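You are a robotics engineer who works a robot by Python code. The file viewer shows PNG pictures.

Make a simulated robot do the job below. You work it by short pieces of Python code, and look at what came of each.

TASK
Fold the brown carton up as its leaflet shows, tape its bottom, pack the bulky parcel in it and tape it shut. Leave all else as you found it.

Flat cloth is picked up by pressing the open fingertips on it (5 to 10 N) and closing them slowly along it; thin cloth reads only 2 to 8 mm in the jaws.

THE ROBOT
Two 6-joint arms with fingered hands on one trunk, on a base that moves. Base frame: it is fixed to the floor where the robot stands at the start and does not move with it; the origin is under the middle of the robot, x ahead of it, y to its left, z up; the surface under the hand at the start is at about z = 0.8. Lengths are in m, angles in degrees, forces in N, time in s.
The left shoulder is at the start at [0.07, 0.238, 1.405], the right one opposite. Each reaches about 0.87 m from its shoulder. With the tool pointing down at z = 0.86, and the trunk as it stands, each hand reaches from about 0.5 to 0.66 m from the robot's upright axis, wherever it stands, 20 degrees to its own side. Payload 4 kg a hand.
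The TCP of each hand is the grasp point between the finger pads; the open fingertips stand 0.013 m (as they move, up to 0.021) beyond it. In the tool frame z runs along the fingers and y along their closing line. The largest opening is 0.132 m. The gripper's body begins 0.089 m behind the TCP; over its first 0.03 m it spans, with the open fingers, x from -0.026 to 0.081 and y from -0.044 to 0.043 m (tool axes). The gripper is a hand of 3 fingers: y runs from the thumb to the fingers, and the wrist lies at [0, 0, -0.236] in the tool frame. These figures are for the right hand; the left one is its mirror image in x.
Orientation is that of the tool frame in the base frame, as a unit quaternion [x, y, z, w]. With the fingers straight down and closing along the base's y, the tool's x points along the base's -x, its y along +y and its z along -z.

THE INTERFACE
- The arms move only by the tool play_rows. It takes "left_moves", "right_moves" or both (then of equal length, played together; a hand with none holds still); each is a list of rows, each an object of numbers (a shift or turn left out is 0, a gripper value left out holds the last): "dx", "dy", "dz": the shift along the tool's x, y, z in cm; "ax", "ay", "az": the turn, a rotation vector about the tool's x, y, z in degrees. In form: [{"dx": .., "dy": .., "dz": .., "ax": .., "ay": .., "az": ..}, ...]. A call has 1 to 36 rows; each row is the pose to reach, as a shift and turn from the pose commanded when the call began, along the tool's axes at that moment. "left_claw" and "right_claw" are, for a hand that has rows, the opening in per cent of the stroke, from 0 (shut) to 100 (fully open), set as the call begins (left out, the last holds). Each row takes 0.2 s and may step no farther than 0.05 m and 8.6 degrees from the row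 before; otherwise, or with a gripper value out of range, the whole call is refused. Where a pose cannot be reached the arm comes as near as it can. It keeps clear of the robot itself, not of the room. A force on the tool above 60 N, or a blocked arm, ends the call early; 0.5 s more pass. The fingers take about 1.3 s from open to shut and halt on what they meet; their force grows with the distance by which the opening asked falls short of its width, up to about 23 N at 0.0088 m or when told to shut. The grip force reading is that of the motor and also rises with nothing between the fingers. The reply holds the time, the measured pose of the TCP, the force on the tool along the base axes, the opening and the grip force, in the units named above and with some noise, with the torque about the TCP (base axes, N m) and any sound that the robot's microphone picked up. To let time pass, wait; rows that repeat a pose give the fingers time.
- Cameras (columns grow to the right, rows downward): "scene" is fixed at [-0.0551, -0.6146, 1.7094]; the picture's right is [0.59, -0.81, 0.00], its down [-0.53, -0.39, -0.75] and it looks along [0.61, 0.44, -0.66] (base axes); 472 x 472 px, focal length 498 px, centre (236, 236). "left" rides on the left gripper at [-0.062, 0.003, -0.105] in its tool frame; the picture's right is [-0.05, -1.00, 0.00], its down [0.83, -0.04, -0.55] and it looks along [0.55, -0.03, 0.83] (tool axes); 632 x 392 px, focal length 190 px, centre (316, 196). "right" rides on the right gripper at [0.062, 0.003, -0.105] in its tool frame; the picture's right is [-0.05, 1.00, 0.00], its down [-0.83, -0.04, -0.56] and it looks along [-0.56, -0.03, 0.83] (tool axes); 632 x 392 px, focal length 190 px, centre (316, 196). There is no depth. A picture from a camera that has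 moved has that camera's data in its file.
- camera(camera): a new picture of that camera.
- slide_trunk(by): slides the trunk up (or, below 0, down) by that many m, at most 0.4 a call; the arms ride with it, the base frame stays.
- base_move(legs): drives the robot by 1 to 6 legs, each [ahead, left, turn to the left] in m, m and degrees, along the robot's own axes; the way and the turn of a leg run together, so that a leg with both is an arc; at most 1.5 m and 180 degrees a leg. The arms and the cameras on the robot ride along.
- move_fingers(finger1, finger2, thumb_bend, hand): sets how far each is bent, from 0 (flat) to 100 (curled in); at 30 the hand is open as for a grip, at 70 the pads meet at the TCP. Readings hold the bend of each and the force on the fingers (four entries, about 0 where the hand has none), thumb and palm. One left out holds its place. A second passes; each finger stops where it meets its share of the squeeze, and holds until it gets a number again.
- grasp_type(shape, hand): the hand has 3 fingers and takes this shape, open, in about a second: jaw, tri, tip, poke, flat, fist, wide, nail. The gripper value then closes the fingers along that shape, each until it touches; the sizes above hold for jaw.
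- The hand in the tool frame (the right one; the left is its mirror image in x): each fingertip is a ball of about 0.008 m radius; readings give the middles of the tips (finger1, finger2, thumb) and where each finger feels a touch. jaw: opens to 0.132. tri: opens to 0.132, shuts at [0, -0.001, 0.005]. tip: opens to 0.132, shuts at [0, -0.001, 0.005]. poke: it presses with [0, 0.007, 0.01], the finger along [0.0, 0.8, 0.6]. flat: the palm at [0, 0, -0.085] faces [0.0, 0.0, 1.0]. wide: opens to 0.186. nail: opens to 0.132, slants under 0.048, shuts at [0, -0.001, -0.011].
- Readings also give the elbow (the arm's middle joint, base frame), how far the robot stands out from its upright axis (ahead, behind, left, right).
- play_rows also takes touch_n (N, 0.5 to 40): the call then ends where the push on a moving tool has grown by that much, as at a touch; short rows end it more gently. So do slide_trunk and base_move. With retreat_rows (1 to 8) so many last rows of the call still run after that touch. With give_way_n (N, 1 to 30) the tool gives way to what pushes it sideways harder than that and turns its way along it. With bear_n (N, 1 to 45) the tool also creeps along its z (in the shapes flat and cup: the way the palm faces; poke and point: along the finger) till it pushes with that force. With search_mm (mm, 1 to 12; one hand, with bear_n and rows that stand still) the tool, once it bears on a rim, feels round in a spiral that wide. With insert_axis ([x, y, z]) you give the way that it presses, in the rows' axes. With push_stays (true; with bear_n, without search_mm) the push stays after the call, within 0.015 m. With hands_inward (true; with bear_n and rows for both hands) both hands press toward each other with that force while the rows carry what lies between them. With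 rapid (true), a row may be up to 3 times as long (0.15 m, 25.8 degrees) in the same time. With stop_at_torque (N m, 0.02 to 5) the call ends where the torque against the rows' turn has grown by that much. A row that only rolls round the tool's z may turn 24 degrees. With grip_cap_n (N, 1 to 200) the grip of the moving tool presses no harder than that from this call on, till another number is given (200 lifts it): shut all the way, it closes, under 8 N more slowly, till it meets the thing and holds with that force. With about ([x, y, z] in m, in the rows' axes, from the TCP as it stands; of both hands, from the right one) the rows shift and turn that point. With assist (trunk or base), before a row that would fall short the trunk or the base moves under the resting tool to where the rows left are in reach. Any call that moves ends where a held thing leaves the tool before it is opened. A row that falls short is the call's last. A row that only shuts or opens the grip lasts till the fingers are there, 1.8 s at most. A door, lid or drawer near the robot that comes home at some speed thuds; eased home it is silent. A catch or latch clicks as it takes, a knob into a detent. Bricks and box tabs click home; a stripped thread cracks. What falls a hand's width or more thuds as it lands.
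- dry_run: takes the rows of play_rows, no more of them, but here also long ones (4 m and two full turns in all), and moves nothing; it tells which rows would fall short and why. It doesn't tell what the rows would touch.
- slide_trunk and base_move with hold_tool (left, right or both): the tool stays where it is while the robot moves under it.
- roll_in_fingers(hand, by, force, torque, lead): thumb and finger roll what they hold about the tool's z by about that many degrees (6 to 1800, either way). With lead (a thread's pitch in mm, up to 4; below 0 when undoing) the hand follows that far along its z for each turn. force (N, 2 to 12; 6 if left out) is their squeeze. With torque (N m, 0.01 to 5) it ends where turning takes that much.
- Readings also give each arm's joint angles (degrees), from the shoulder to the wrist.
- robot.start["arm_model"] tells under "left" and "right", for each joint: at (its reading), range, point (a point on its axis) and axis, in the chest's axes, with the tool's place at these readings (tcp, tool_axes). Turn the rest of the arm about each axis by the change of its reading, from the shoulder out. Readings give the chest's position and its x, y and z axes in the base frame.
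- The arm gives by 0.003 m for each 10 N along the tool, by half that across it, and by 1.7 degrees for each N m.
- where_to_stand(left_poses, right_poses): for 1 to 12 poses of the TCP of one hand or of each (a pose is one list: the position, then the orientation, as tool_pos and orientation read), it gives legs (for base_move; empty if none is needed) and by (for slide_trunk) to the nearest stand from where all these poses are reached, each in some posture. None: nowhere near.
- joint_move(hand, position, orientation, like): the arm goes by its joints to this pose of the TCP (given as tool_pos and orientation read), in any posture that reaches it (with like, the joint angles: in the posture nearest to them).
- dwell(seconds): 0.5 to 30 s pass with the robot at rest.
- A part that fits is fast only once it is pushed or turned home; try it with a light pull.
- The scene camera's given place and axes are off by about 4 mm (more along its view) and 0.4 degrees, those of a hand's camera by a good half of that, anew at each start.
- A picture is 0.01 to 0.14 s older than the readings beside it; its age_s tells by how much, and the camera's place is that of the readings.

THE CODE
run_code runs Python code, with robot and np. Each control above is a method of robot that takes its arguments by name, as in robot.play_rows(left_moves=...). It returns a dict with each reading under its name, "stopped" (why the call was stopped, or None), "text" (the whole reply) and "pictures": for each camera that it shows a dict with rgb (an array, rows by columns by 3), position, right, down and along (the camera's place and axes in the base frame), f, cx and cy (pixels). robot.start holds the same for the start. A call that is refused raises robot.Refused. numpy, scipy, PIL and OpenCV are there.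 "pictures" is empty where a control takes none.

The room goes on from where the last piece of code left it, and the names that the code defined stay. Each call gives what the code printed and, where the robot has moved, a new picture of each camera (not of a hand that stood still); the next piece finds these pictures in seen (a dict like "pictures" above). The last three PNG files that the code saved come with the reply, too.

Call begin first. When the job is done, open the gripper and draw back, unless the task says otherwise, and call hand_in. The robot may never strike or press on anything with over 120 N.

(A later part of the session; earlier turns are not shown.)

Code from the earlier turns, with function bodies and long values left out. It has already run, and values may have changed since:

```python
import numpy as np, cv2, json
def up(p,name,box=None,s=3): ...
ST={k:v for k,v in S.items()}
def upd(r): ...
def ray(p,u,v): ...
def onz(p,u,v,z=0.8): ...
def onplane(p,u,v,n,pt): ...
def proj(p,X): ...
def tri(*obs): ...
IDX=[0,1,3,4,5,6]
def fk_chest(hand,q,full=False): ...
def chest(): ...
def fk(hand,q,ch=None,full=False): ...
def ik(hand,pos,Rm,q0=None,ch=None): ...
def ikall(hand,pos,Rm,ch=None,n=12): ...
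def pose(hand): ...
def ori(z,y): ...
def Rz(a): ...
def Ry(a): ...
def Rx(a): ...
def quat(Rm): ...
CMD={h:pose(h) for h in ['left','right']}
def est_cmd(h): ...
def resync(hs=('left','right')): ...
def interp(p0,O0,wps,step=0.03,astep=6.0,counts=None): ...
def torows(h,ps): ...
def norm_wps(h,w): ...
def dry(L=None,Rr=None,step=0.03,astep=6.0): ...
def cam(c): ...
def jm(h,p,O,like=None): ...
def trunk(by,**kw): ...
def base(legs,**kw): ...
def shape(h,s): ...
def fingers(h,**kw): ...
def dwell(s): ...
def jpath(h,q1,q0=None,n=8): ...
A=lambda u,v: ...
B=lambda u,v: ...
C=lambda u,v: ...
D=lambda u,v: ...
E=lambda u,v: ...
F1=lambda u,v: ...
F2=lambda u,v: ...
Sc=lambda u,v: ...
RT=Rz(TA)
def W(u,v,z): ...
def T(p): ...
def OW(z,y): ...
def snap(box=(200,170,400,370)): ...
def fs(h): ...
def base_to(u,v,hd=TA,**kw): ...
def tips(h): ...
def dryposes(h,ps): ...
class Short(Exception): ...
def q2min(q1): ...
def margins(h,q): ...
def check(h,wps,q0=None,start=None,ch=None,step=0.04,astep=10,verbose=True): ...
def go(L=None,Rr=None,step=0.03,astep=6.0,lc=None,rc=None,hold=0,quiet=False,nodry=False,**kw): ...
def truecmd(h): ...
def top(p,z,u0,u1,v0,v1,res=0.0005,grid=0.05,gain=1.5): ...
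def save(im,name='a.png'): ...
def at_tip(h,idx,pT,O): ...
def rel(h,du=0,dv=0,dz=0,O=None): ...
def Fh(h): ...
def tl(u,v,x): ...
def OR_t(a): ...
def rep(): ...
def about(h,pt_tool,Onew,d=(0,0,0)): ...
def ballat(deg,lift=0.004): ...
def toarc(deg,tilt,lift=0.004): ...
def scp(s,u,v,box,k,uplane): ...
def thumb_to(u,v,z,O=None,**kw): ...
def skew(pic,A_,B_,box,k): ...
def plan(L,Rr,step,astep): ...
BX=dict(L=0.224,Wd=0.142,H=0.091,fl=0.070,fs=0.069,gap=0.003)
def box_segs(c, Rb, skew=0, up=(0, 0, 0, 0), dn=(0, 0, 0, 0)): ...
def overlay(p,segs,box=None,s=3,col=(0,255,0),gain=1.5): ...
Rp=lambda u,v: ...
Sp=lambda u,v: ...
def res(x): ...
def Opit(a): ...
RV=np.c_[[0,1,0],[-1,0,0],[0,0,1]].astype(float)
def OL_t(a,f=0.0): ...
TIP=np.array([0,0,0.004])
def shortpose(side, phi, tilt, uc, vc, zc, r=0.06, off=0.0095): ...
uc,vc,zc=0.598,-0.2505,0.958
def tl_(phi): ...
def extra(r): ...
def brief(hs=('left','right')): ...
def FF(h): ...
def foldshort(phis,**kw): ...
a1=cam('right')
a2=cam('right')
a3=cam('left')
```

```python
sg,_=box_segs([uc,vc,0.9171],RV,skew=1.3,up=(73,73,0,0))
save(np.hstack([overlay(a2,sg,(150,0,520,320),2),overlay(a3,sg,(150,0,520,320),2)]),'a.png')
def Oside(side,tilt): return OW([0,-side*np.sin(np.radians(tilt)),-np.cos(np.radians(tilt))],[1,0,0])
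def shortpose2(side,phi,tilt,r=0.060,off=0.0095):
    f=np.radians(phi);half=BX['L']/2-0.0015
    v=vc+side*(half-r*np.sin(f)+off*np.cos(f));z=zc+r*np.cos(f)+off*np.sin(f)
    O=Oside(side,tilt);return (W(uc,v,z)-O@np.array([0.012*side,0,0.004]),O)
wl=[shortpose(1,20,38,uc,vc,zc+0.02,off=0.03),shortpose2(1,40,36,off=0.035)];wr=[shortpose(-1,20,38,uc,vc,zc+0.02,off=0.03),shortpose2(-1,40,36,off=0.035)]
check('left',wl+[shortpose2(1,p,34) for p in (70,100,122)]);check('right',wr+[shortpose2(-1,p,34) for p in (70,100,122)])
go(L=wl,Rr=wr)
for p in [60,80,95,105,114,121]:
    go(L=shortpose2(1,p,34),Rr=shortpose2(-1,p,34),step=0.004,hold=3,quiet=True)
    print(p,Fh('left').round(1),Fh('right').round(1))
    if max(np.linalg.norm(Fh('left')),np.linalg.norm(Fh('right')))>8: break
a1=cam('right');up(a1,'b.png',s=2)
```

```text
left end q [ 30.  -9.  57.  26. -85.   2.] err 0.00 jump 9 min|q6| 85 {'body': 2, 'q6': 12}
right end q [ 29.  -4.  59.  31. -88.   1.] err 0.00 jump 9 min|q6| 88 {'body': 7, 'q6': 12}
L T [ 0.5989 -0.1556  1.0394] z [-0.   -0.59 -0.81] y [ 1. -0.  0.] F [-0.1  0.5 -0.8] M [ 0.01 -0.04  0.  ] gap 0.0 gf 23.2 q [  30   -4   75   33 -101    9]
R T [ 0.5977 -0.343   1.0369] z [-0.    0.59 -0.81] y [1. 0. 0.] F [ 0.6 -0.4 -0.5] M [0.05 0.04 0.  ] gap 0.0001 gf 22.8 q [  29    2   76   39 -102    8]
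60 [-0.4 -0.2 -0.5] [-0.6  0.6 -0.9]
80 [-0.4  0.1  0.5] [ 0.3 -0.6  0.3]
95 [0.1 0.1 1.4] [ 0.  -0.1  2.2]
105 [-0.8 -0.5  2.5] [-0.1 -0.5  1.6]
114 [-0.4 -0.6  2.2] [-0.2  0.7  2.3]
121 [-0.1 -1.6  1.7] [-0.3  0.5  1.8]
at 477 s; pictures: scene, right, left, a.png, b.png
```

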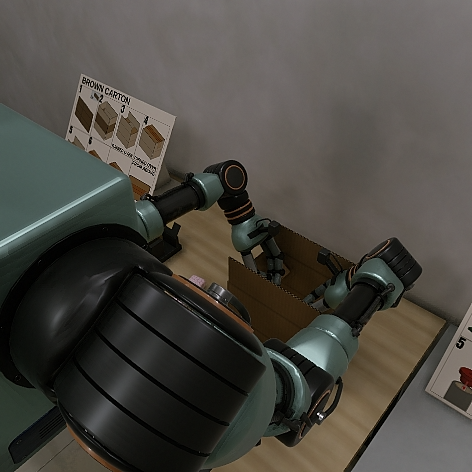

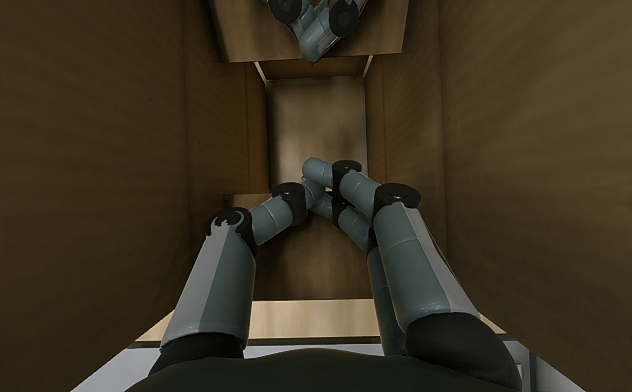

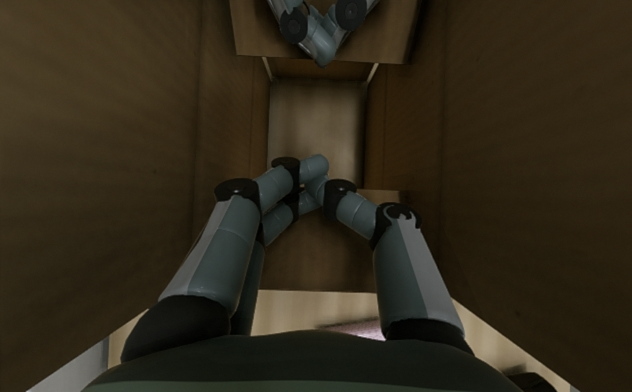

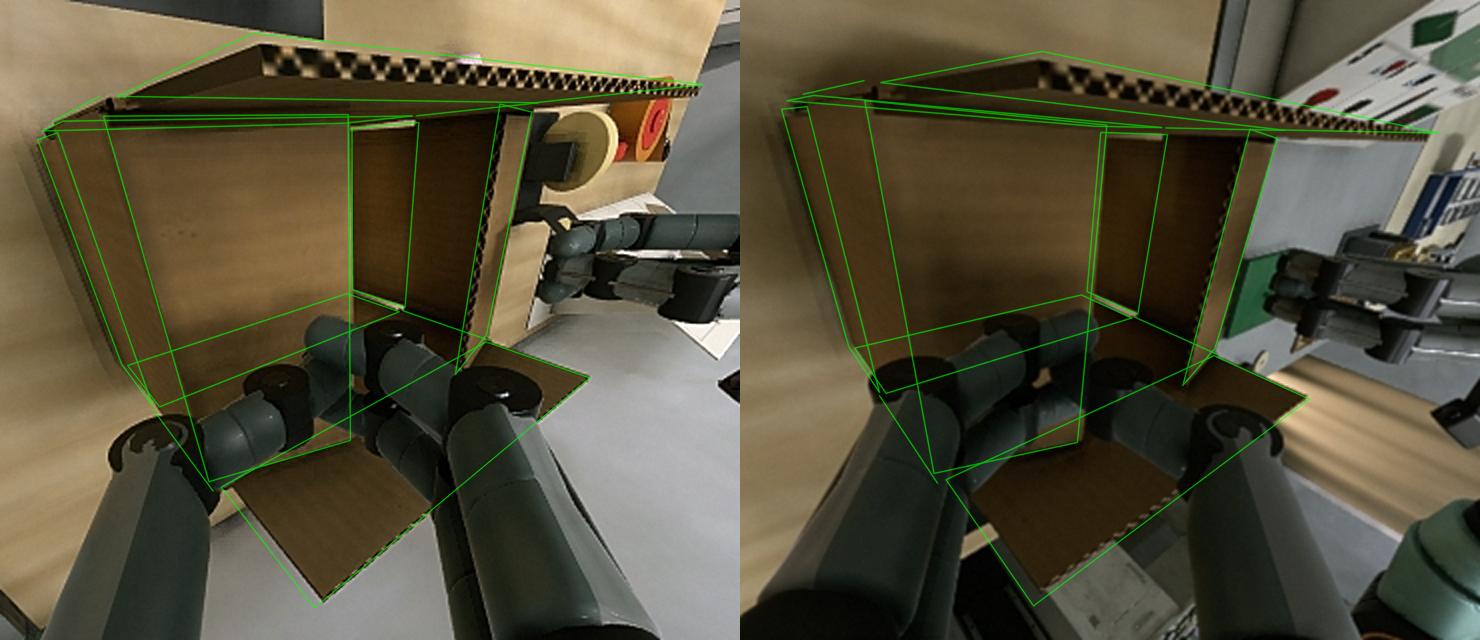

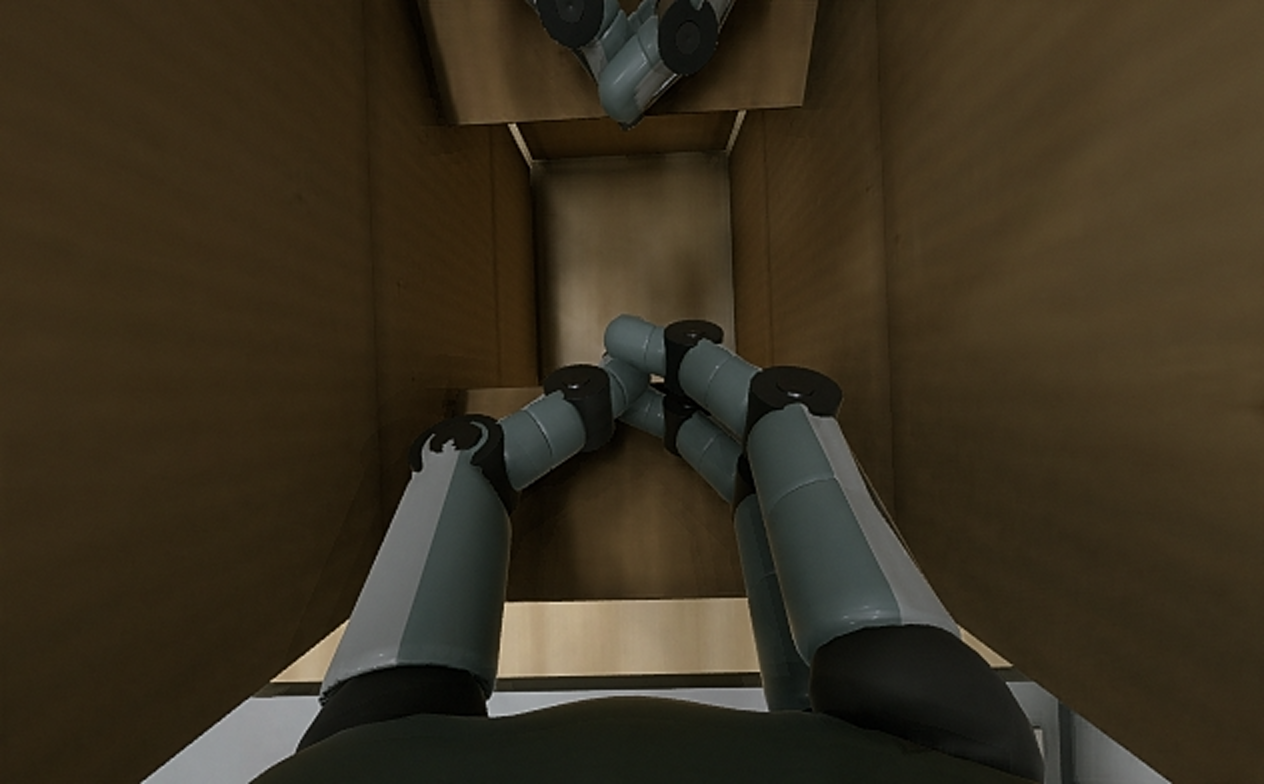

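```python
for p in [105,90,75,55]:
    go(L=shortpose2(1,p,34),Rr=shortpose2(-1,p,34),step=0.005,hold=2,quiet=True)
    print(p,Fh('left').round(1),Fh('right').round(1))
go(L=rel('left',0,0.0,0.03),Rr=rel('right',0,-0.0,0.03))
a2=cam('right');a3=cam('left')
sg,_=box_segs([uc,vc,0.9171],RV,skew=1.3,up=(88,88,0,0))
save(np.hstack([overlay(a2,sg,(130,0,500,392),2),overlay(a3,sg,(130,0,500,392),2)]),'a.png')
```

```text
105 [0.4 0.1 1.3] [0.2 0.6 0.5]
90 [ 0.6  0.3 -0.7] [-0.7  0.  -0.5]
75 [-0.1 -0.   0. ] [0.2 0.6 0.1]
55 [ 1.   0.5 -0.5] [-0.2  1.3  0.1]
L T [ 0.5985 -0.1878  1.0414] z [-0.   -0.56 -0.83] y [ 1. -0. -0.] F [ 0.2 -0.8 -0.3] M [-0.    0.01 -0.01] gap 0.0 gf 22.8 q [  30   -9   75   26 -102   10]
R T [ 0.5977 -0.3143  1.0404] z [-0.    0.56 -0.83] y [1. 0. 0.] F [ 0.4 -0.3  0.5] M [0. 0. 0.] gap 0.0001 gf 23.2 q [  29   -2   77   32 -103   10]
at 486 s; pictures: scene, right, left, a.png
```

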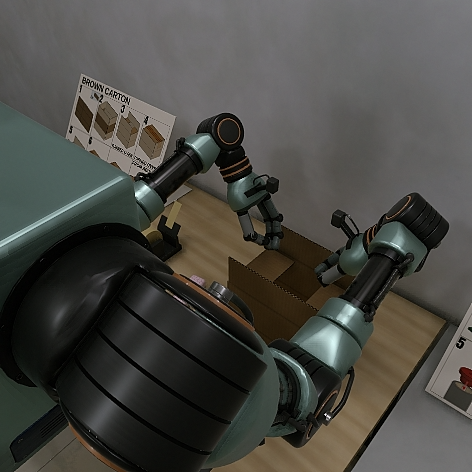

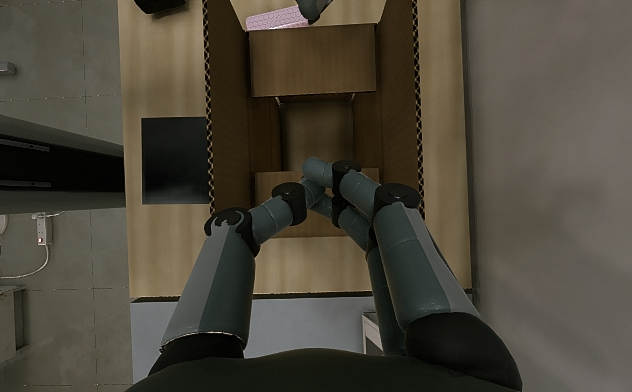

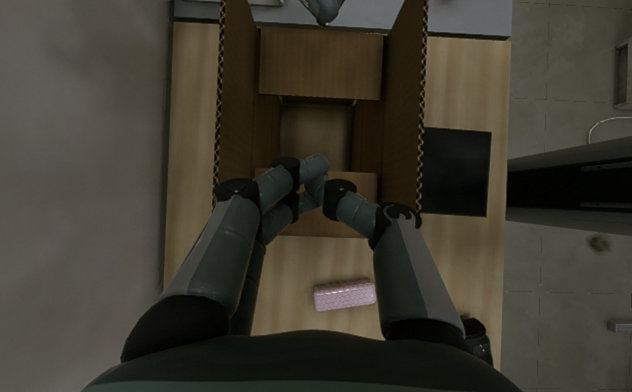

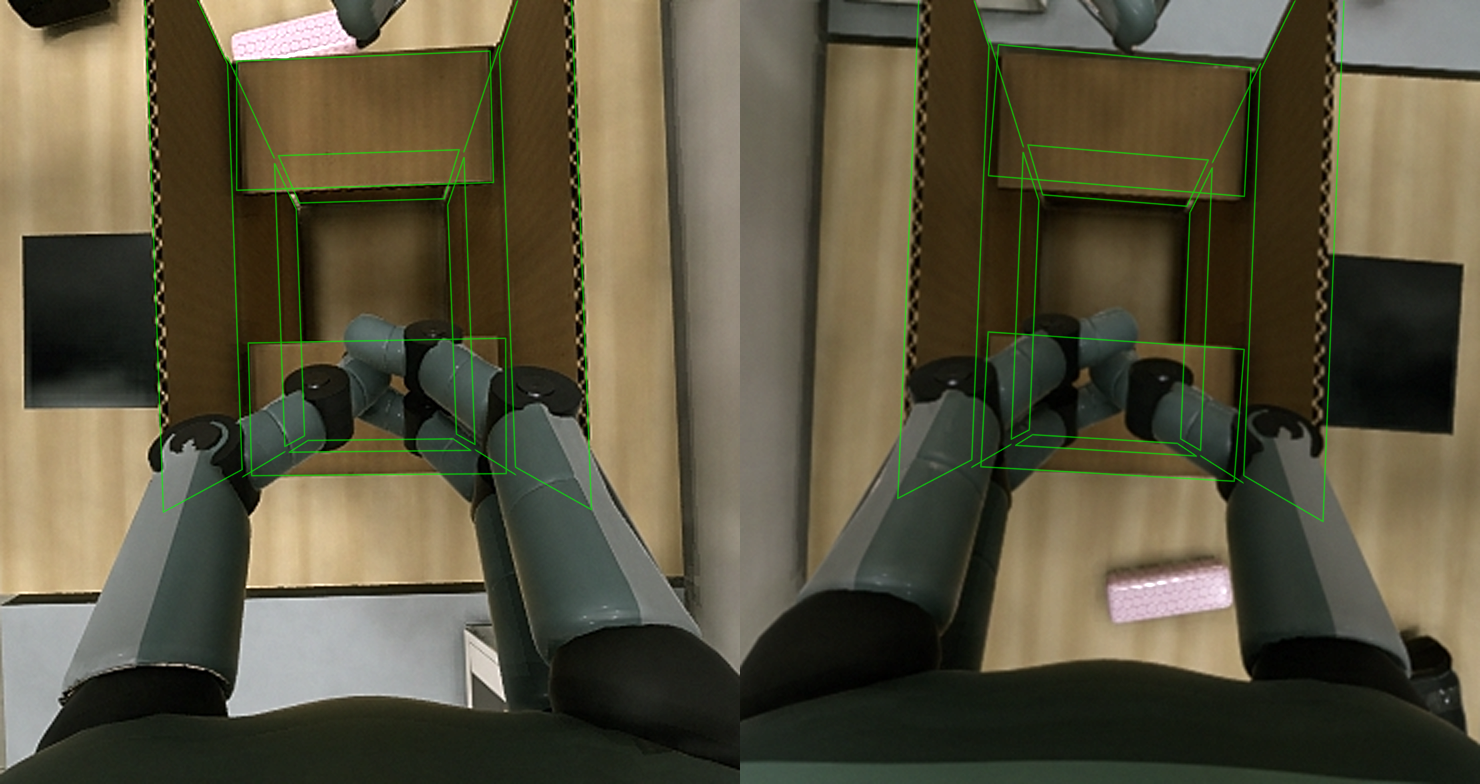

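```python
Og=Oside(1,35)
go(L=[(W(0.598,-0.18,1.08),Og),(W(0.669,-0.2505+0.06,1.075),Og)],Rr=[rel('right',0,-0.04,0.05),(W(0.56,-0.47,1.10),OW([0.3,0.4,-0.85],[1,0,0]))],lc=35);dwell(1.5)
def turnpose(a):
    t=a/90
    c=np.array([0.598,-0.2505,0])*(1-t)+np.array([0.603,-0.16,0])*t+np.array([0.02*np.sin(np.pi*t),0,0])
    return (W(*(c+Rz(a)@np.array([0.0712,0,0.986]))),Rz(a)@Og)
check('left',[turnpose(a) for a in range(0,91,15)])
go(L=turnpose(0),step=0.008,touch_n=2);fs('left')
```

```text
L T [ 0.67   -0.1876  1.0772] z [ 0.   -0.57 -0.82] y [ 1. -0.  0.] F [ 0.2 -0.7  0. ] M [-0.03 -0.04  0.03] gap 0.046 gf 0.1 q [ 47  -7  53  30 -96   9]
R T [ 0.5602 -0.4696  1.1017] z [ 0.3   0.41 -0.86] y [ 0.95 -0.13  0.27] F [ 0.9 -0.4 -0.7] M [-0.    0.01  0.04] gap 0.0001 gf 23.0 q [ 14  24 108  49 -97  20]
left end q [ 59. -16.   2. -30. -44. 123.] err 15.91 jump 23 min|q6| 40 {'body': 4, 'elb': -10}
L T [ 0.6714 -0.2491  0.9884] z [ 0.   -0.57 -0.82] y [ 1. -0.  0.] F [-1.  -0.3 -0.4] M [-0.01 -0.04  0.02] gap 0.046 gf 0.1 q [ 57 -12  16  30 -70   0]
left jaw tips [[-0.0127, 0.0304, 0.0053], [0.012, 0.0318, 0.0049], [0.0001, -0.0321, 0.0043]] bend [56.0, 56.0, 56.0] ff [0.0, 0.0, 0.0, 0.0, 0.1, 0.0] gap 0.046
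at 497 s; pictures: scene, right, left
```

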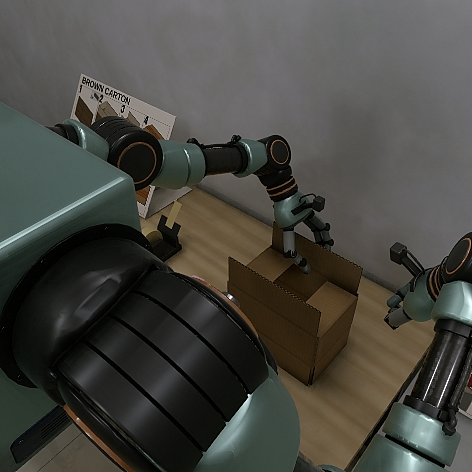

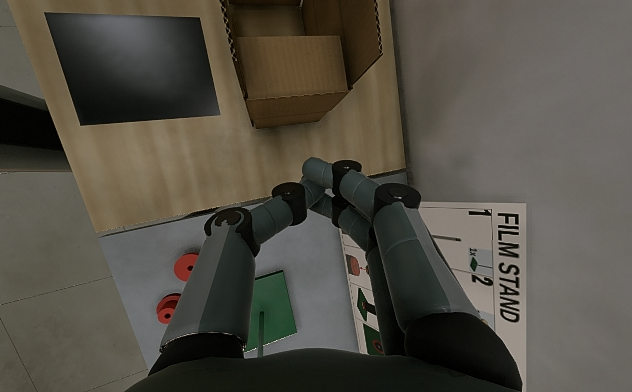

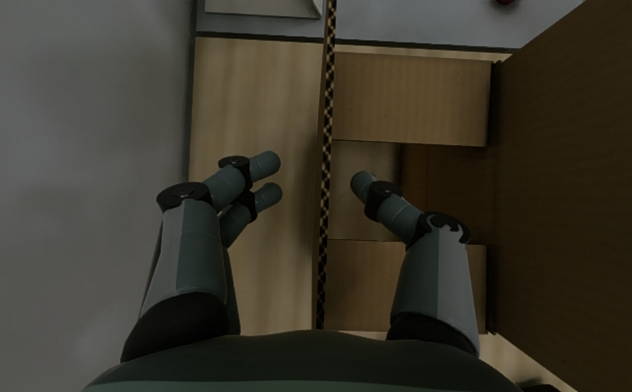

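```python
go(Rr=(W(0.56,-0.47,1.08),OW([0.45,0.4,-0.8],[1,0,0])),quiet=True)
trunk(-0.06,hold_tool='both')
for a in (30,60,90): check('left',[turnpose(b) for b in range(0,a+1,15)])
```

```text
L T [ 0.6685 -0.2486  0.9886] z [ 0.   -0.57 -0.82] y [ 1. -0.  0.] F [-0.2 -0.1  0. ] M [0.04 0.   0.  ] gap 0.046 gf 0.0 q [ 49 -13  42  26 -86   8]
R T [ 0.5591 -0.4668  1.0805] z [ 0.45  0.4  -0.8 ] y [ 0.89 -0.2   0.4 ] F [0.8 0.5 0.2] M [0.01 0.01 0.02] gap 0.0001 gf 23.1 q [ 10  29 118  50 -90  27]
[0.0129, -0.2322, 1.3861]
left end q [ 33. -10.  69.  21. -83.  35.] err 0.00 jump 10 min|q6| 83 {'body': 3}
left end q [ 19. -12.  91.   5. -79.  61.] err 0.00 jump 10 min|q6| 79 {'body': -1}
left end q [  7. -22. 105. -20. -76.  84.] err 0.00 jump 10 min|q6| 76 {'body': -11}
at 500 s; pictures: scene, right
```

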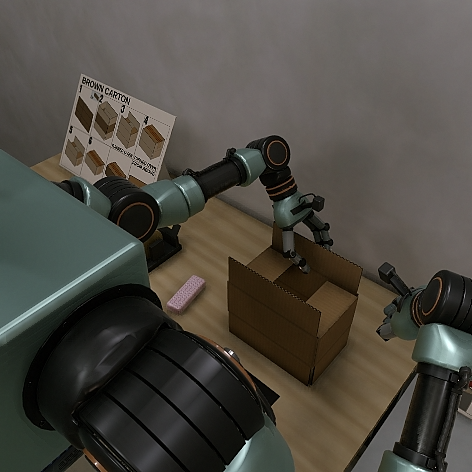

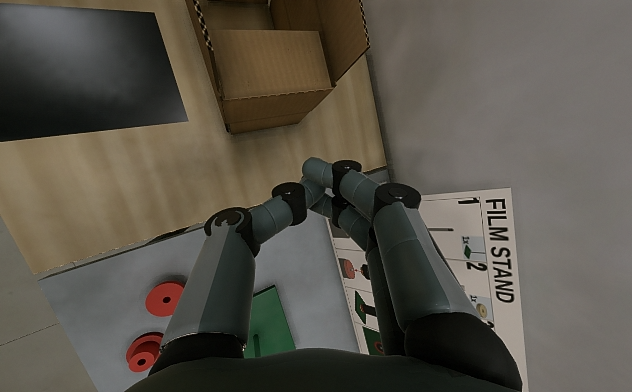

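```python
def turnpose(a,Og,dz=0.0):
    t=a/90
    c=np.array([0.598,-0.2505,0])*(1-t)+np.array([0.603,-0.14,0])*t+np.array([0.02*np.sin(np.pi*t),0,0])
    return (W(*(c+Rz(a)@np.array([0.0712,0,0.987+dz]))),Rz(a)@Og)
Og2=Oside(1,8)
q,_=check('left',[turnpose(b,Og) for b in range(0,51,10)]+[turnpose(b,Og2) for b in range(50,91,10)])
go(L=turnpose(0,Og),quiet=True)
go(L=(None,None),lc=0,hold=6,grip_cap_n=12);dwell(0.5);fs('left')
go(L=[turnpose(b,Og,0.001) for b in range(0,51,10)],step=0.006,astep=2.5,hold=2)
```

```text
left end q [  27.  -12.   86.  -12. -105.   91.] err 0.00 jump 12 min|q6| 81 {'body': 0, 'q6': 9}
L T [ 0.6691 -0.2498  0.9872] z [-0.01 -0.57 -0.82] y [ 1.   -0.   -0.01] F [-0.2  0.2  0.1] M [-0.02  0.01  0.02] gap 0.0009 gf 11.9 q [ 50 -12  40  27 -86   8]
left jaw tips [[-0.0121, 0.0063, 0.0053], [0.0123, 0.0077, 0.0049], [-0.0001, -0.0085, 0.0035]] bend [70.0, 70.0, 70.0] ff [6.0, 4.1, 0.0, 0.0, 10.1, 0.1] gap 0.0009
L T [ 0.6682 -0.1341  0.9873] z [ 0.43 -0.37 -0.82] y [ 0.65  0.76 -0.01] F [ 0.4  0.  -0.8] M [-0.01 -0.   -0.02] gap 0.001 gf 12.4 q [ 24  -9  85  14 -81  52]
at 511 s; pictures: scene, left
```

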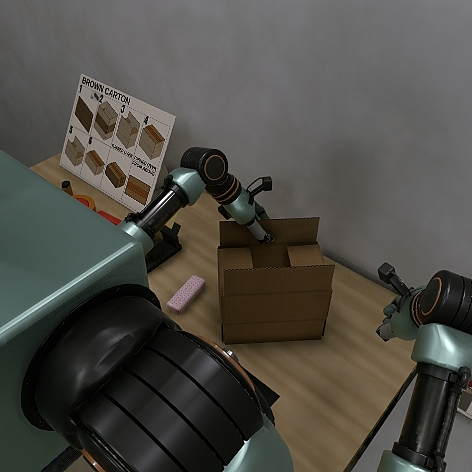

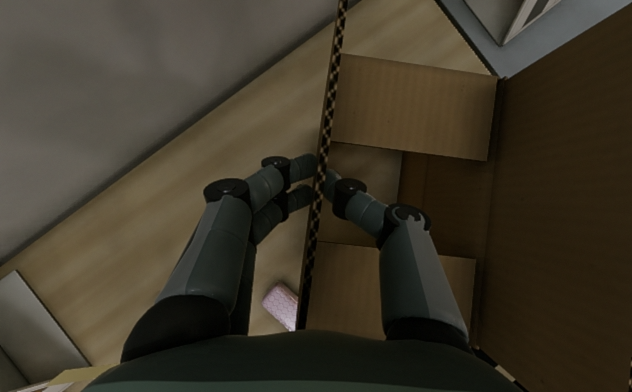

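```python
go(L=(None,None),lc=20,hold=5,quiet=True);dwell(0.5)
Og2=Rz(0)@RT@Ry(4)@RT.T@Oside(1,8)
print((RT.T@Og2)[:,2])
go(L=turnpose(50,Og2),astep=4,quiet=True)
go(L=(None,None),lc=0,hold=5,grip_cap_n=12,quiet=True);dwell(0.5);fs('left')
go(L=[turnpose(b,Og2,0.001) for b in range(50,91,10)],step=0.006,astep=2.5,hold=2)
go(L=(None,None),lc=25,hold=5,quiet=True);dwell(0.5)
go(L=[rel('left',0,0,0.035),(CMD['left'][0]+W(0,0.0,0.085),OW([0.3,-0.1,-0.95],[0,1,0]))],step=0.01,touch_n=3)
save(top(cam('left'),1.033,0.45,0.76,-0.28,0.0))
```

```text
[-0.0691 -0.1392 -0.9879]
left jaw tips [[-0.0121, 0.0058, 0.0052], [0.0115, 0.0092, 0.0052], [0.0006, -0.0083, 0.0035]] bend [71.0, 70.0, 70.0] ff [6.4, 4.9, 0.0, 0.0, 11.4, 0.0] gap 0.0001
L T [ 0.6027 -0.0688  0.9864] z [ 0.14 -0.07 -0.99] y [-0.    1.   -0.07] F [-0.5  0.7  0.6] M [ 0.03 -0.02 -0.03] gap 0.0001 gf 11.8 q [  27  -10   87   -5 -106   92]
L T [ 0.6057 -0.0678  1.0723] z [ 0.3  -0.1  -0.95] y [ 0.04  0.99 -0.1 ] F [-0.3 -0.6  0. ] M [ 0.    0.   -0.04] gap 0.0321 gf 0.0 q [  28  -11  102   -5 -112   90]
at 529 s; pictures: scene, left, a.png
```

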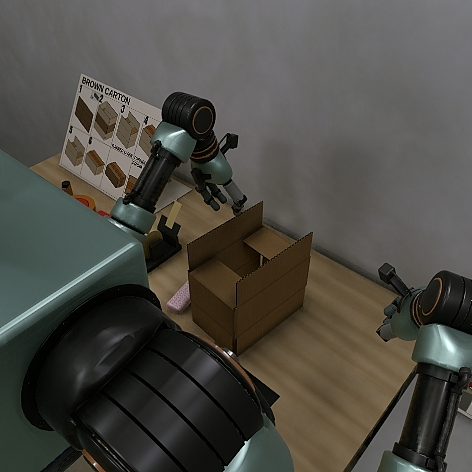

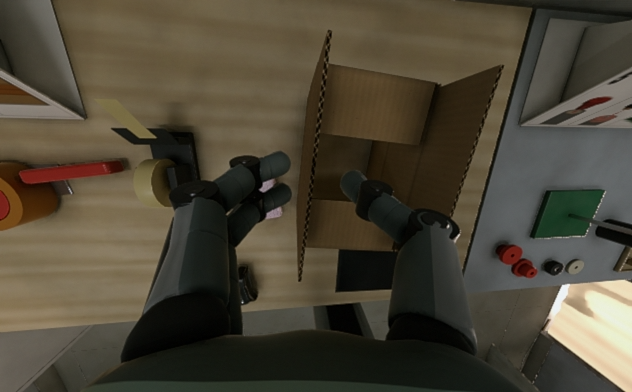

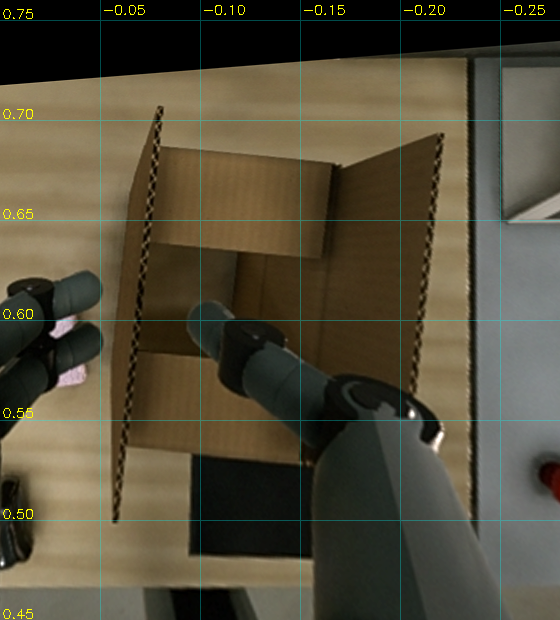

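```python
pg,Ogg=turnpose(90,Og2)
go(L=[(pg+W(0,0,0.035),Ogg),(pg,Rz(-6)@Ogg)],step=0.01,touch_n=3,quiet=True)
go(L=(None,None),lc=0,hold=5,grip_cap_n=20,quiet=True);dwell(0.5);fs('left')
go(L=(pg+W(0.002,0,0.001),Rz(2)@Ogg),astep=1.5,hold=3)
go(L=(None,None),lc=25,hold=5,quiet=True);dwell(0.5)
go(L=[rel('left',0,0,0.035),(CMD['left'][0]+W(0,0.0,0.085),OW([0.3,-0.1,-0.95],[0,1,0]))],step=0.01,touch_n=3)
save(top(cam('left'),1.033,0.45,0.76,-0.28,0.0))
```

```text
left jaw tips [[-0.0117, 0.0065, 0.0047], [0.0124, 0.0061, 0.0049], [-0.0002, -0.0075, 0.004]] bend [71.0, 71.0, 70.0] ff [9.9, 8.3, 0.0, 0.0, 18.1, 0.0] gap 0.0
L T [ 0.606  -0.0684  0.9881] z [ 0.14 -0.06 -0.99] y [-0.03  1.   -0.07] F [ 0.4 -0.1  0.6] M [ 0.05 -0.02  0.  ] gap 0.0 gf 20.7 q [  28  -10   87   -6 -106   94]
L T [ 0.6077 -0.0696  1.0728] z [ 0.3  -0.1  -0.95] y [ 0.03  0.99 -0.1 ] F [ 0.2 -0.2  1.3] M [ 0.02 -0.03  0.  ] gap 0.0326 gf 0.0 q [  28  -11  102   -6 -112   90]
at 544 s; pictures: scene, a.png
```

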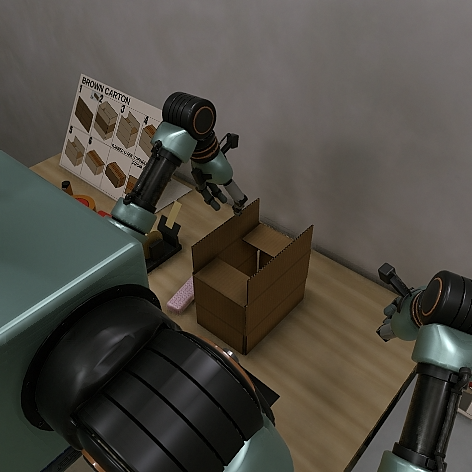

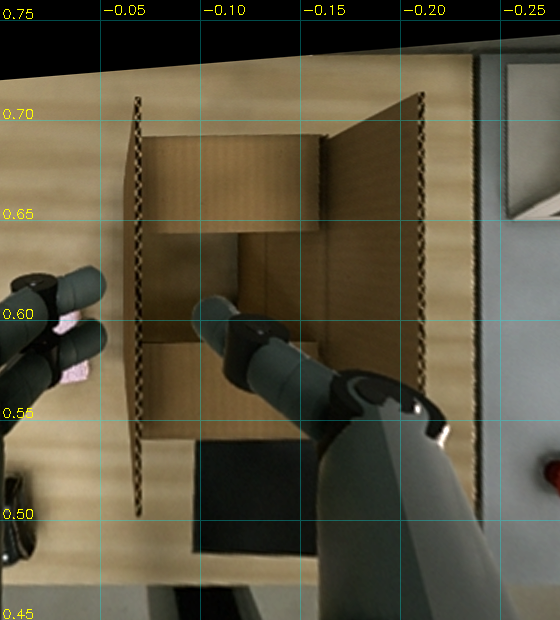

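```python
go(L=(W(0.59,-0.03,1.09),OW([0.35,-0.45,-0.82],[0,1,0])),Rr=(W(0.57,-0.43,1.09),OW([0.35,0.45,-0.82],[0,1,0])),lc=0,grip_cap_n=200)
base_to(0.03,-0.14)
uc,vc,zl=0.607,-0.140,0.960
def longpose(side,phi,tilt,r=0.052,off=0.0095,du=0):
    f=np.radians(phi);half=BX['Wd']/2-0.0015
    v=vc+side*(half-r*np.sin(f)+off*np.cos(f));z=zl+r*np.cos(f)+off*np.sin(f)
    O=OL_t(tilt) if side>0 else OR_t(tilt)
    return (W(uc+du,v,z)-O@TIP,O)
for side,h in((1,'left'),(-1,'right')): check(h,[longpose(side,0,45,off=0.04)]+[longpose(side,p,44) for p in(0,45,90)])
fs('left')
go(L=[(longpose(1,0,45,off=0.04)[0]+[0,0,0.05],OL_t(45)),longpose(1,0,45,off=0.02)],Rr=[(longpose(-1,0,45,off=0.04)[0]+[0,0,0.05],OR_t(45)),longpose(-1,0,45,off=0.02)],step=0.015)
dry(L=longpose(1,90,44),Rr=longpose(-1,90,44))
```

```text
L T [ 0.5919 -0.0289  1.0896] z [ 0.35 -0.45 -0.82] y [ 0.18  0.89 -0.42] F [ 0.3  0.5 -0.5] M [-0.01  0.03 -0.01] gap 0.0 gf 22.7 q [  22   15  108   43 -102  101]
R T [ 0.5694 -0.4307  1.0898] z [ 0.35  0.45 -0.82] y [-0.18  0.89  0.41] F [ 0.9 -0.1  0.7] M [-0.01 -0.04 -0.01] gap 0.0001 gf 22.5 q [  18   19  112   46 -101  -76]
L T [0.5887 0.0604 1.0894] z [ 0.35 -0.46 -0.82] y [ 0.18  0.89 -0.42] F [ 0.9  0.4 -0.5] M [-0.01  0.01 -0.03] gap 0.0 gf 23.1 q [  22   15  107   43 -102  101]
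R T [ 0.5653 -0.3409  1.0896] z [ 0.35  0.45 -0.82] y [-0.18  0.89  0.41] F [ 0.2 -0.3 -0.1] M [-0.02 -0.    0.01] gap 0.0001 gf 23.5 q [  18   19  112   46 -101  -76]
[0.0132, -0.1429, -4.8]
base T [ 0.0256 -0.1412  0.    ]
left end q [ 32.  -7.  65.  38. -93.  97.] err 0.00 jump 14 min|q6| 93 {'body': 6, 'q6': 12}
right end q [ 32.  -6.  65.  39. -93. -83.] err 0.00 jump 12 min|q6| 93 {'body': 7, 'q6': 12}
left jaw tips [[-0.012, 0.0011, 0.0027], [0.0126, 0.0013, 0.0032], [0.0002, -0.002, 0.0024]] bend [73.0, 73.0, 72.0] ff [0.1, 0.0, 0.1, 0.1, 0.1, 0.0] gap 0.0
L T [ 0.6057 -0.0478  1.0131] z [ 0.   -0.71 -0.71] y [ 0.    0.71 -0.71] F [-0.  -1.1  0.8] M [-0.02  0.05  0.01] gap 0.0 gf 22.3 q [  32    2   73   48 -101  100]
R T [ 0.6081 -0.2373  1.0139] z [-0.    0.71 -0.71] y [0.   0.71 0.71] F [-0.1 -0.3  0.3] M [-0.01  0.01  0.03] gap 0.0001 gf 22.8 q [  32    4   73   49 -101  -80]
every row is in reach
left fingertips at the last pose, as now bent (base frame): [[0.606, -0.175, 0.969], [0.582, -0.173, 0.969], [0.594, -0.175, 0.972]]
right fingertips at the last pose, as now bent (base frame): [[0.58, -0.214, 0.971], [0.604, -0.216, 0.97], [0.592, -0.218, 0.97]]
at 552 s; pictures: scene, right, left
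```

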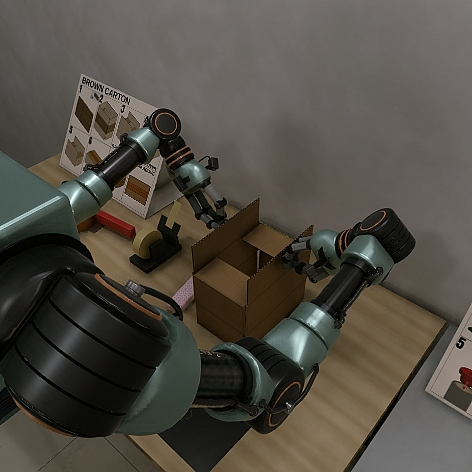

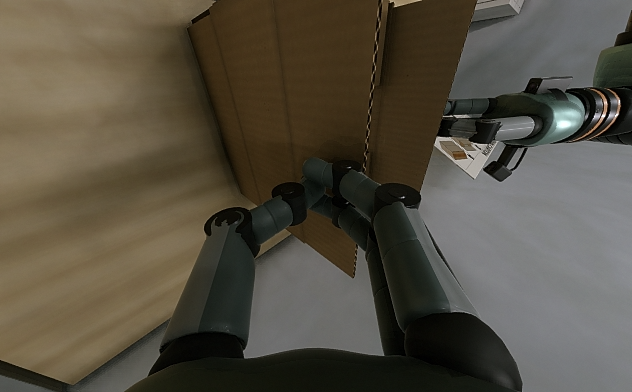

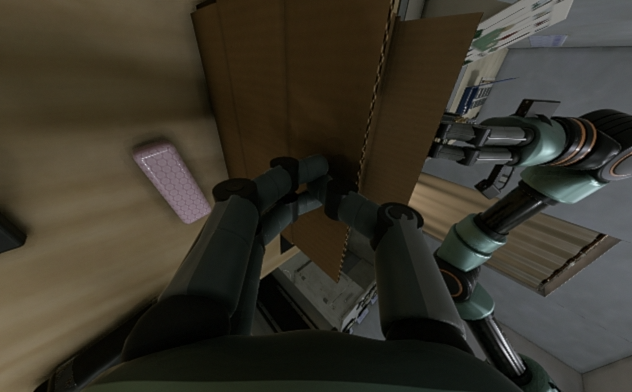

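```python
def foldlong(phis,lim=11):
    for p in phis:
        tl=np.interp(p,[0,90],[45,41])
        go(L=longpose(1,p,tl),Rr=longpose(-1,p,tl),step=0.004,hold=3,quiet=True)
        print(p,Fh('left').round(1),Fh('right').round(1))
        if max(np.linalg.norm(Fh('left')),np.linalg.norm(Fh('right')))>lim: break
foldlong([0,10,20,30,40,50,60,70,78,84,88])
```

```text
0 [-0.3  1.1  0.6] [ 0.9 -0.5 -0.3]
10 [-1.4  3.   0.8] [ 0.2 -3.7  0.4]
20 [-0.4  6.8  0.2] [ 0.4 -6.1  0.7]
30 [-0.9  7.8  1.1] [ 1.5 -7.9  1.2]
40 [0.3 6.7 2.1] [-2.1 -7.7  2.8]
50 [-1.   6.   3.4] [ 1.4 -5.4  3.8]
60 [0.4 5.5 3.9] [ 0.2 -5.2  4.3]
70 [-1.7  3.8  4.1] [ 0.5 -4.5  4.3]
  !! right off by 0.0063 m 0.6 deg
78 [-0.8  3.6  5.5] [ 0.4 -2.6  4.4]
84 [-1.   2.5  6.9] [-0.6 -2.2  2.9]
88 [-1.   2.6  8.2] [0.3 0.  4.7]
at 569 s; pictures: scene, right, left
```

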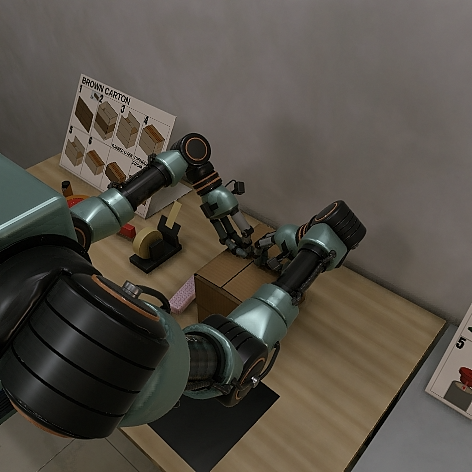

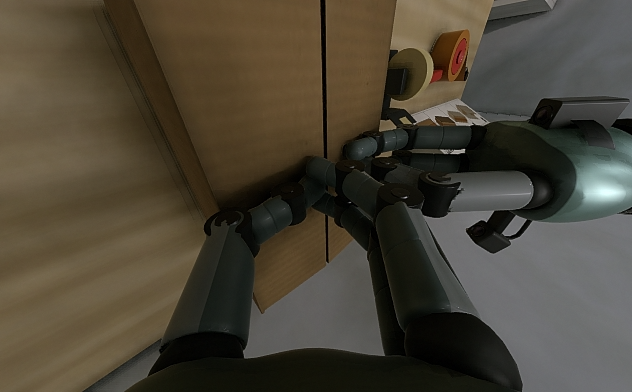

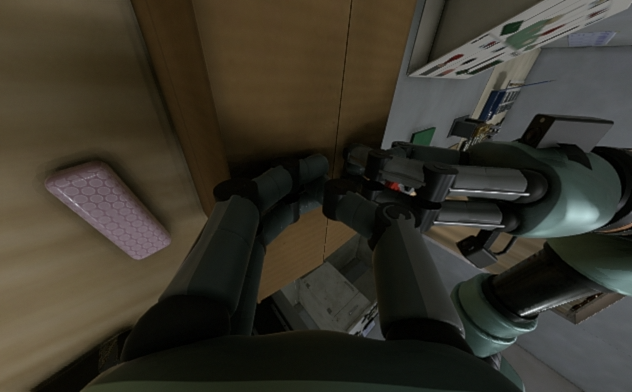

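```python
for k in range(3):
    go(L=rel('left',0,0,-0.001),Rr=rel('right',0,0,-0.002),step=0.002,hold=3,quiet=True)
    print(Fh('left').round(1),Fh('right').round(1),tips('left')[0],tips('right')[2])
    if Fh('left')[2]+Fh('right')[2]>24:break
a1=cam('right')
dwell(10);print('after',Fh('left').round(1),Fh('right').round(1))
foldlong([84,76,68,60,52,44,30])
a2=cam('right');a3=cam('left')
sg,_=box_segs([uc,vc,0.9171],np.eye(3),skew=1.3,up=(None,None,60,60))
save(np.hstack([overlay(a2,sg,(130,0,500,392),2),overlay(cam('scene'),sg,(170,180,330,376),4)]),'a.png')
```

```text
[0.9 2.7 8.2] [-0.7  0.4  3.5] [ 0.6198 -0.1218  0.9726] [ 0.6079 -0.164   0.9751]
[-1.   1.   8.7] [0.2 0.2 2.5] [ 0.6198 -0.1216  0.9721] [ 0.6082 -0.1633  0.9731]
[-0.2  1.8 11. ] [-0.7 -1.   5.7] [ 0.6207 -0.1239  0.9718] [ 0.6082 -0.1626  0.9732]
after [-0.8  0.7 10.2] [-0.1 -0.2  5.6]
84 [-0.9  0.5  4.9] [0.4 0.8 3.1]
76 [-0.6 -0.4  1.5] [-0.6 -0.1  2.3]
68 [-0.2  0.8 -0.3] [0.6 1.  1.2]
60 [-0.1  0.1 -0.5] [-0.9  0.6  0.3]
52 [ 0.9 -0.8 -1.1] [-0.2  0.5  0.4]
44 [ 0.  -0.4  0.9] [-0.7 -0.3  1.1]
30 [ 0.5  0.7 -1.2] [0.3 0.  0.9]
at 598 s; pictures: scene, right, left, a.png
```

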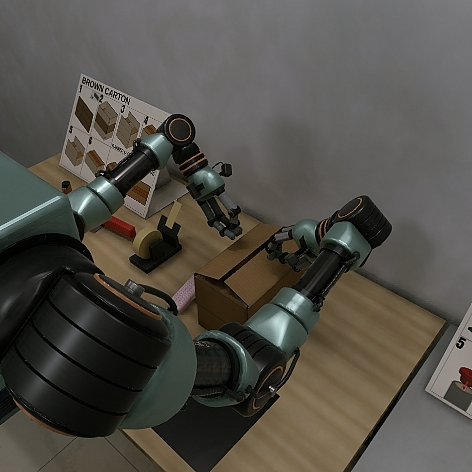

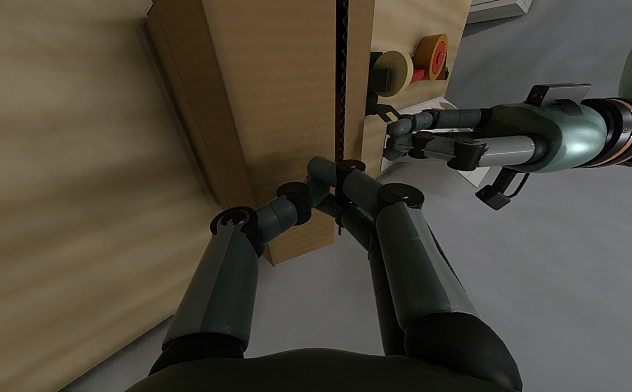

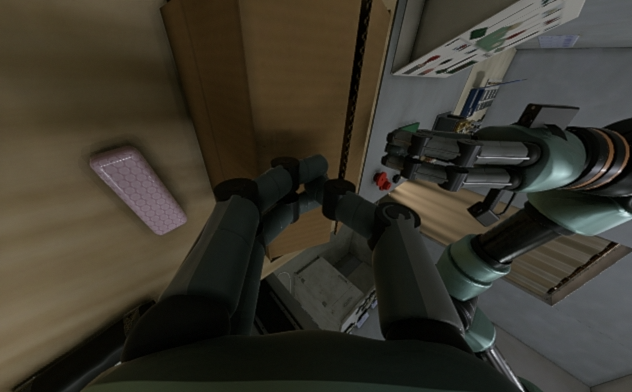

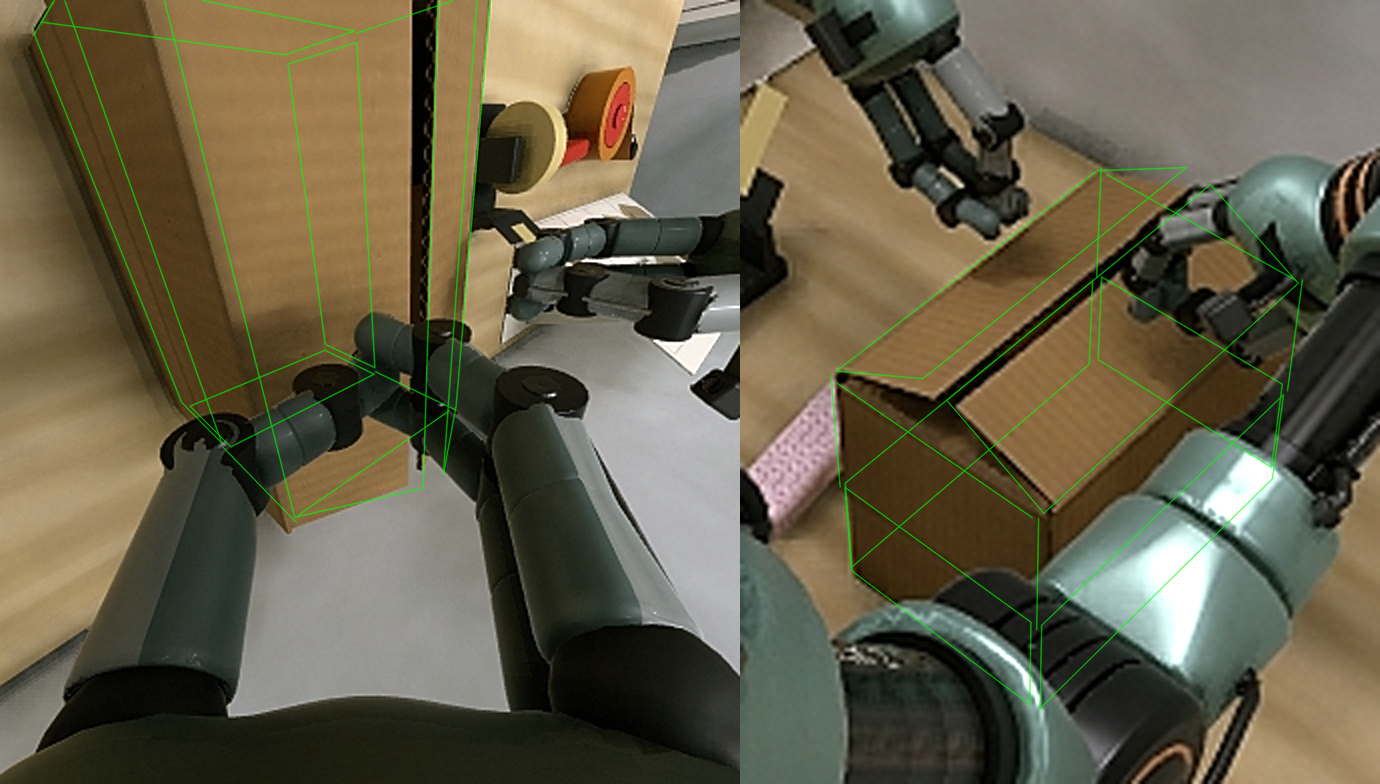

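```python
go(L=[rel('left',0,0.03,0.04),(W(0.53,0.10,1.12),OW([0.75,0,-0.66],[0,1,0]))],Rr=[rel('right',0,-0.03,0.04),(W(0.53,-0.38,1.12),OW([0.7,0,-0.7],[0,1,0]))],lc=100,rc=100)
trunk(0.04)
base_to(-0.04,0.15)
go(L=(W(0.42,0.55,1.16),OW([0.6,0.65,-0.45],[-0.7,0.7,0])))
k3=cam('left');up(k3,'a.png',s=2)
```

```text
L T [0.5294 0.0957 1.1204] z [ 0.75 -0.   -0.66] y [0. 1. 0.] F [ 0.3 -0.2  0.1] M [-0.01 -0.03  0.02] gap 0.1322 gf 0.1 q [ -2  -1 139   0 -88  89]
R T [ 0.5323 -0.3835  1.1202] z [ 0.71  0.   -0.71] y [-0.  1.  0.] F [-0.2  0.3 -0.1] M [ 0.01 -0.01  0.01] gap 0.1314 gf 0.0 q [  2   4 138   3 -95 -87]
L T [0.5312 0.0951 1.1595] z [ 0.75 -0.   -0.66] y [0. 1. 0.] F [ 0.7 -0.7 -0.3] M [ 0.03 -0.02  0.03] gap 0.1322 gf 0.0 q [ -2  -1 139   0 -88  89]
R T [ 0.533  -0.3841  1.1596] z [ 0.71  0.   -0.71] y [-0.  1.  0.] F [ 0.5 -0.1  0.1] M [0.01 0.02 0.  ] gap 0.1314 gf 0.0 q [  2   4 138   3 -95 -87]
[0.0162, -0.1426, 1.4253]
L T [0.4638 0.3857 1.1605] z [ 0.75 -0.   -0.66] y [0. 1. 0.] F [ 0.3 -0.6  0.3] M [-0.01 -0.    0.01] gap 0.1322 gf 0.1 q [ -2   0 139   0 -88  89]
R T [ 0.4684 -0.0944  1.16  ] z [ 0.71  0.   -0.71] y [-0.  1. -0.] F [-0.1 -0.2 -0.2] M [ 0.   -0.01 -0.02] gap 0.1314 gf 0.1 q [  2   4 138   3 -95 -87]
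[-0.0281, 0.1503, -4.5]
base T [-0.0411  0.1473  0.    ]
L T [0.4209 0.5491 1.16  ] z [ 0.6   0.66 -0.45] y [-0.73  0.68  0.02] F [-0.4 -0.1 -0.3] M [ 0.   -0.01  0.01] gap 0.1322 gf 0.0 q [-10   4 136 -40 -79 129]
at 609 s; pictures: scene, right, left, a.png
```

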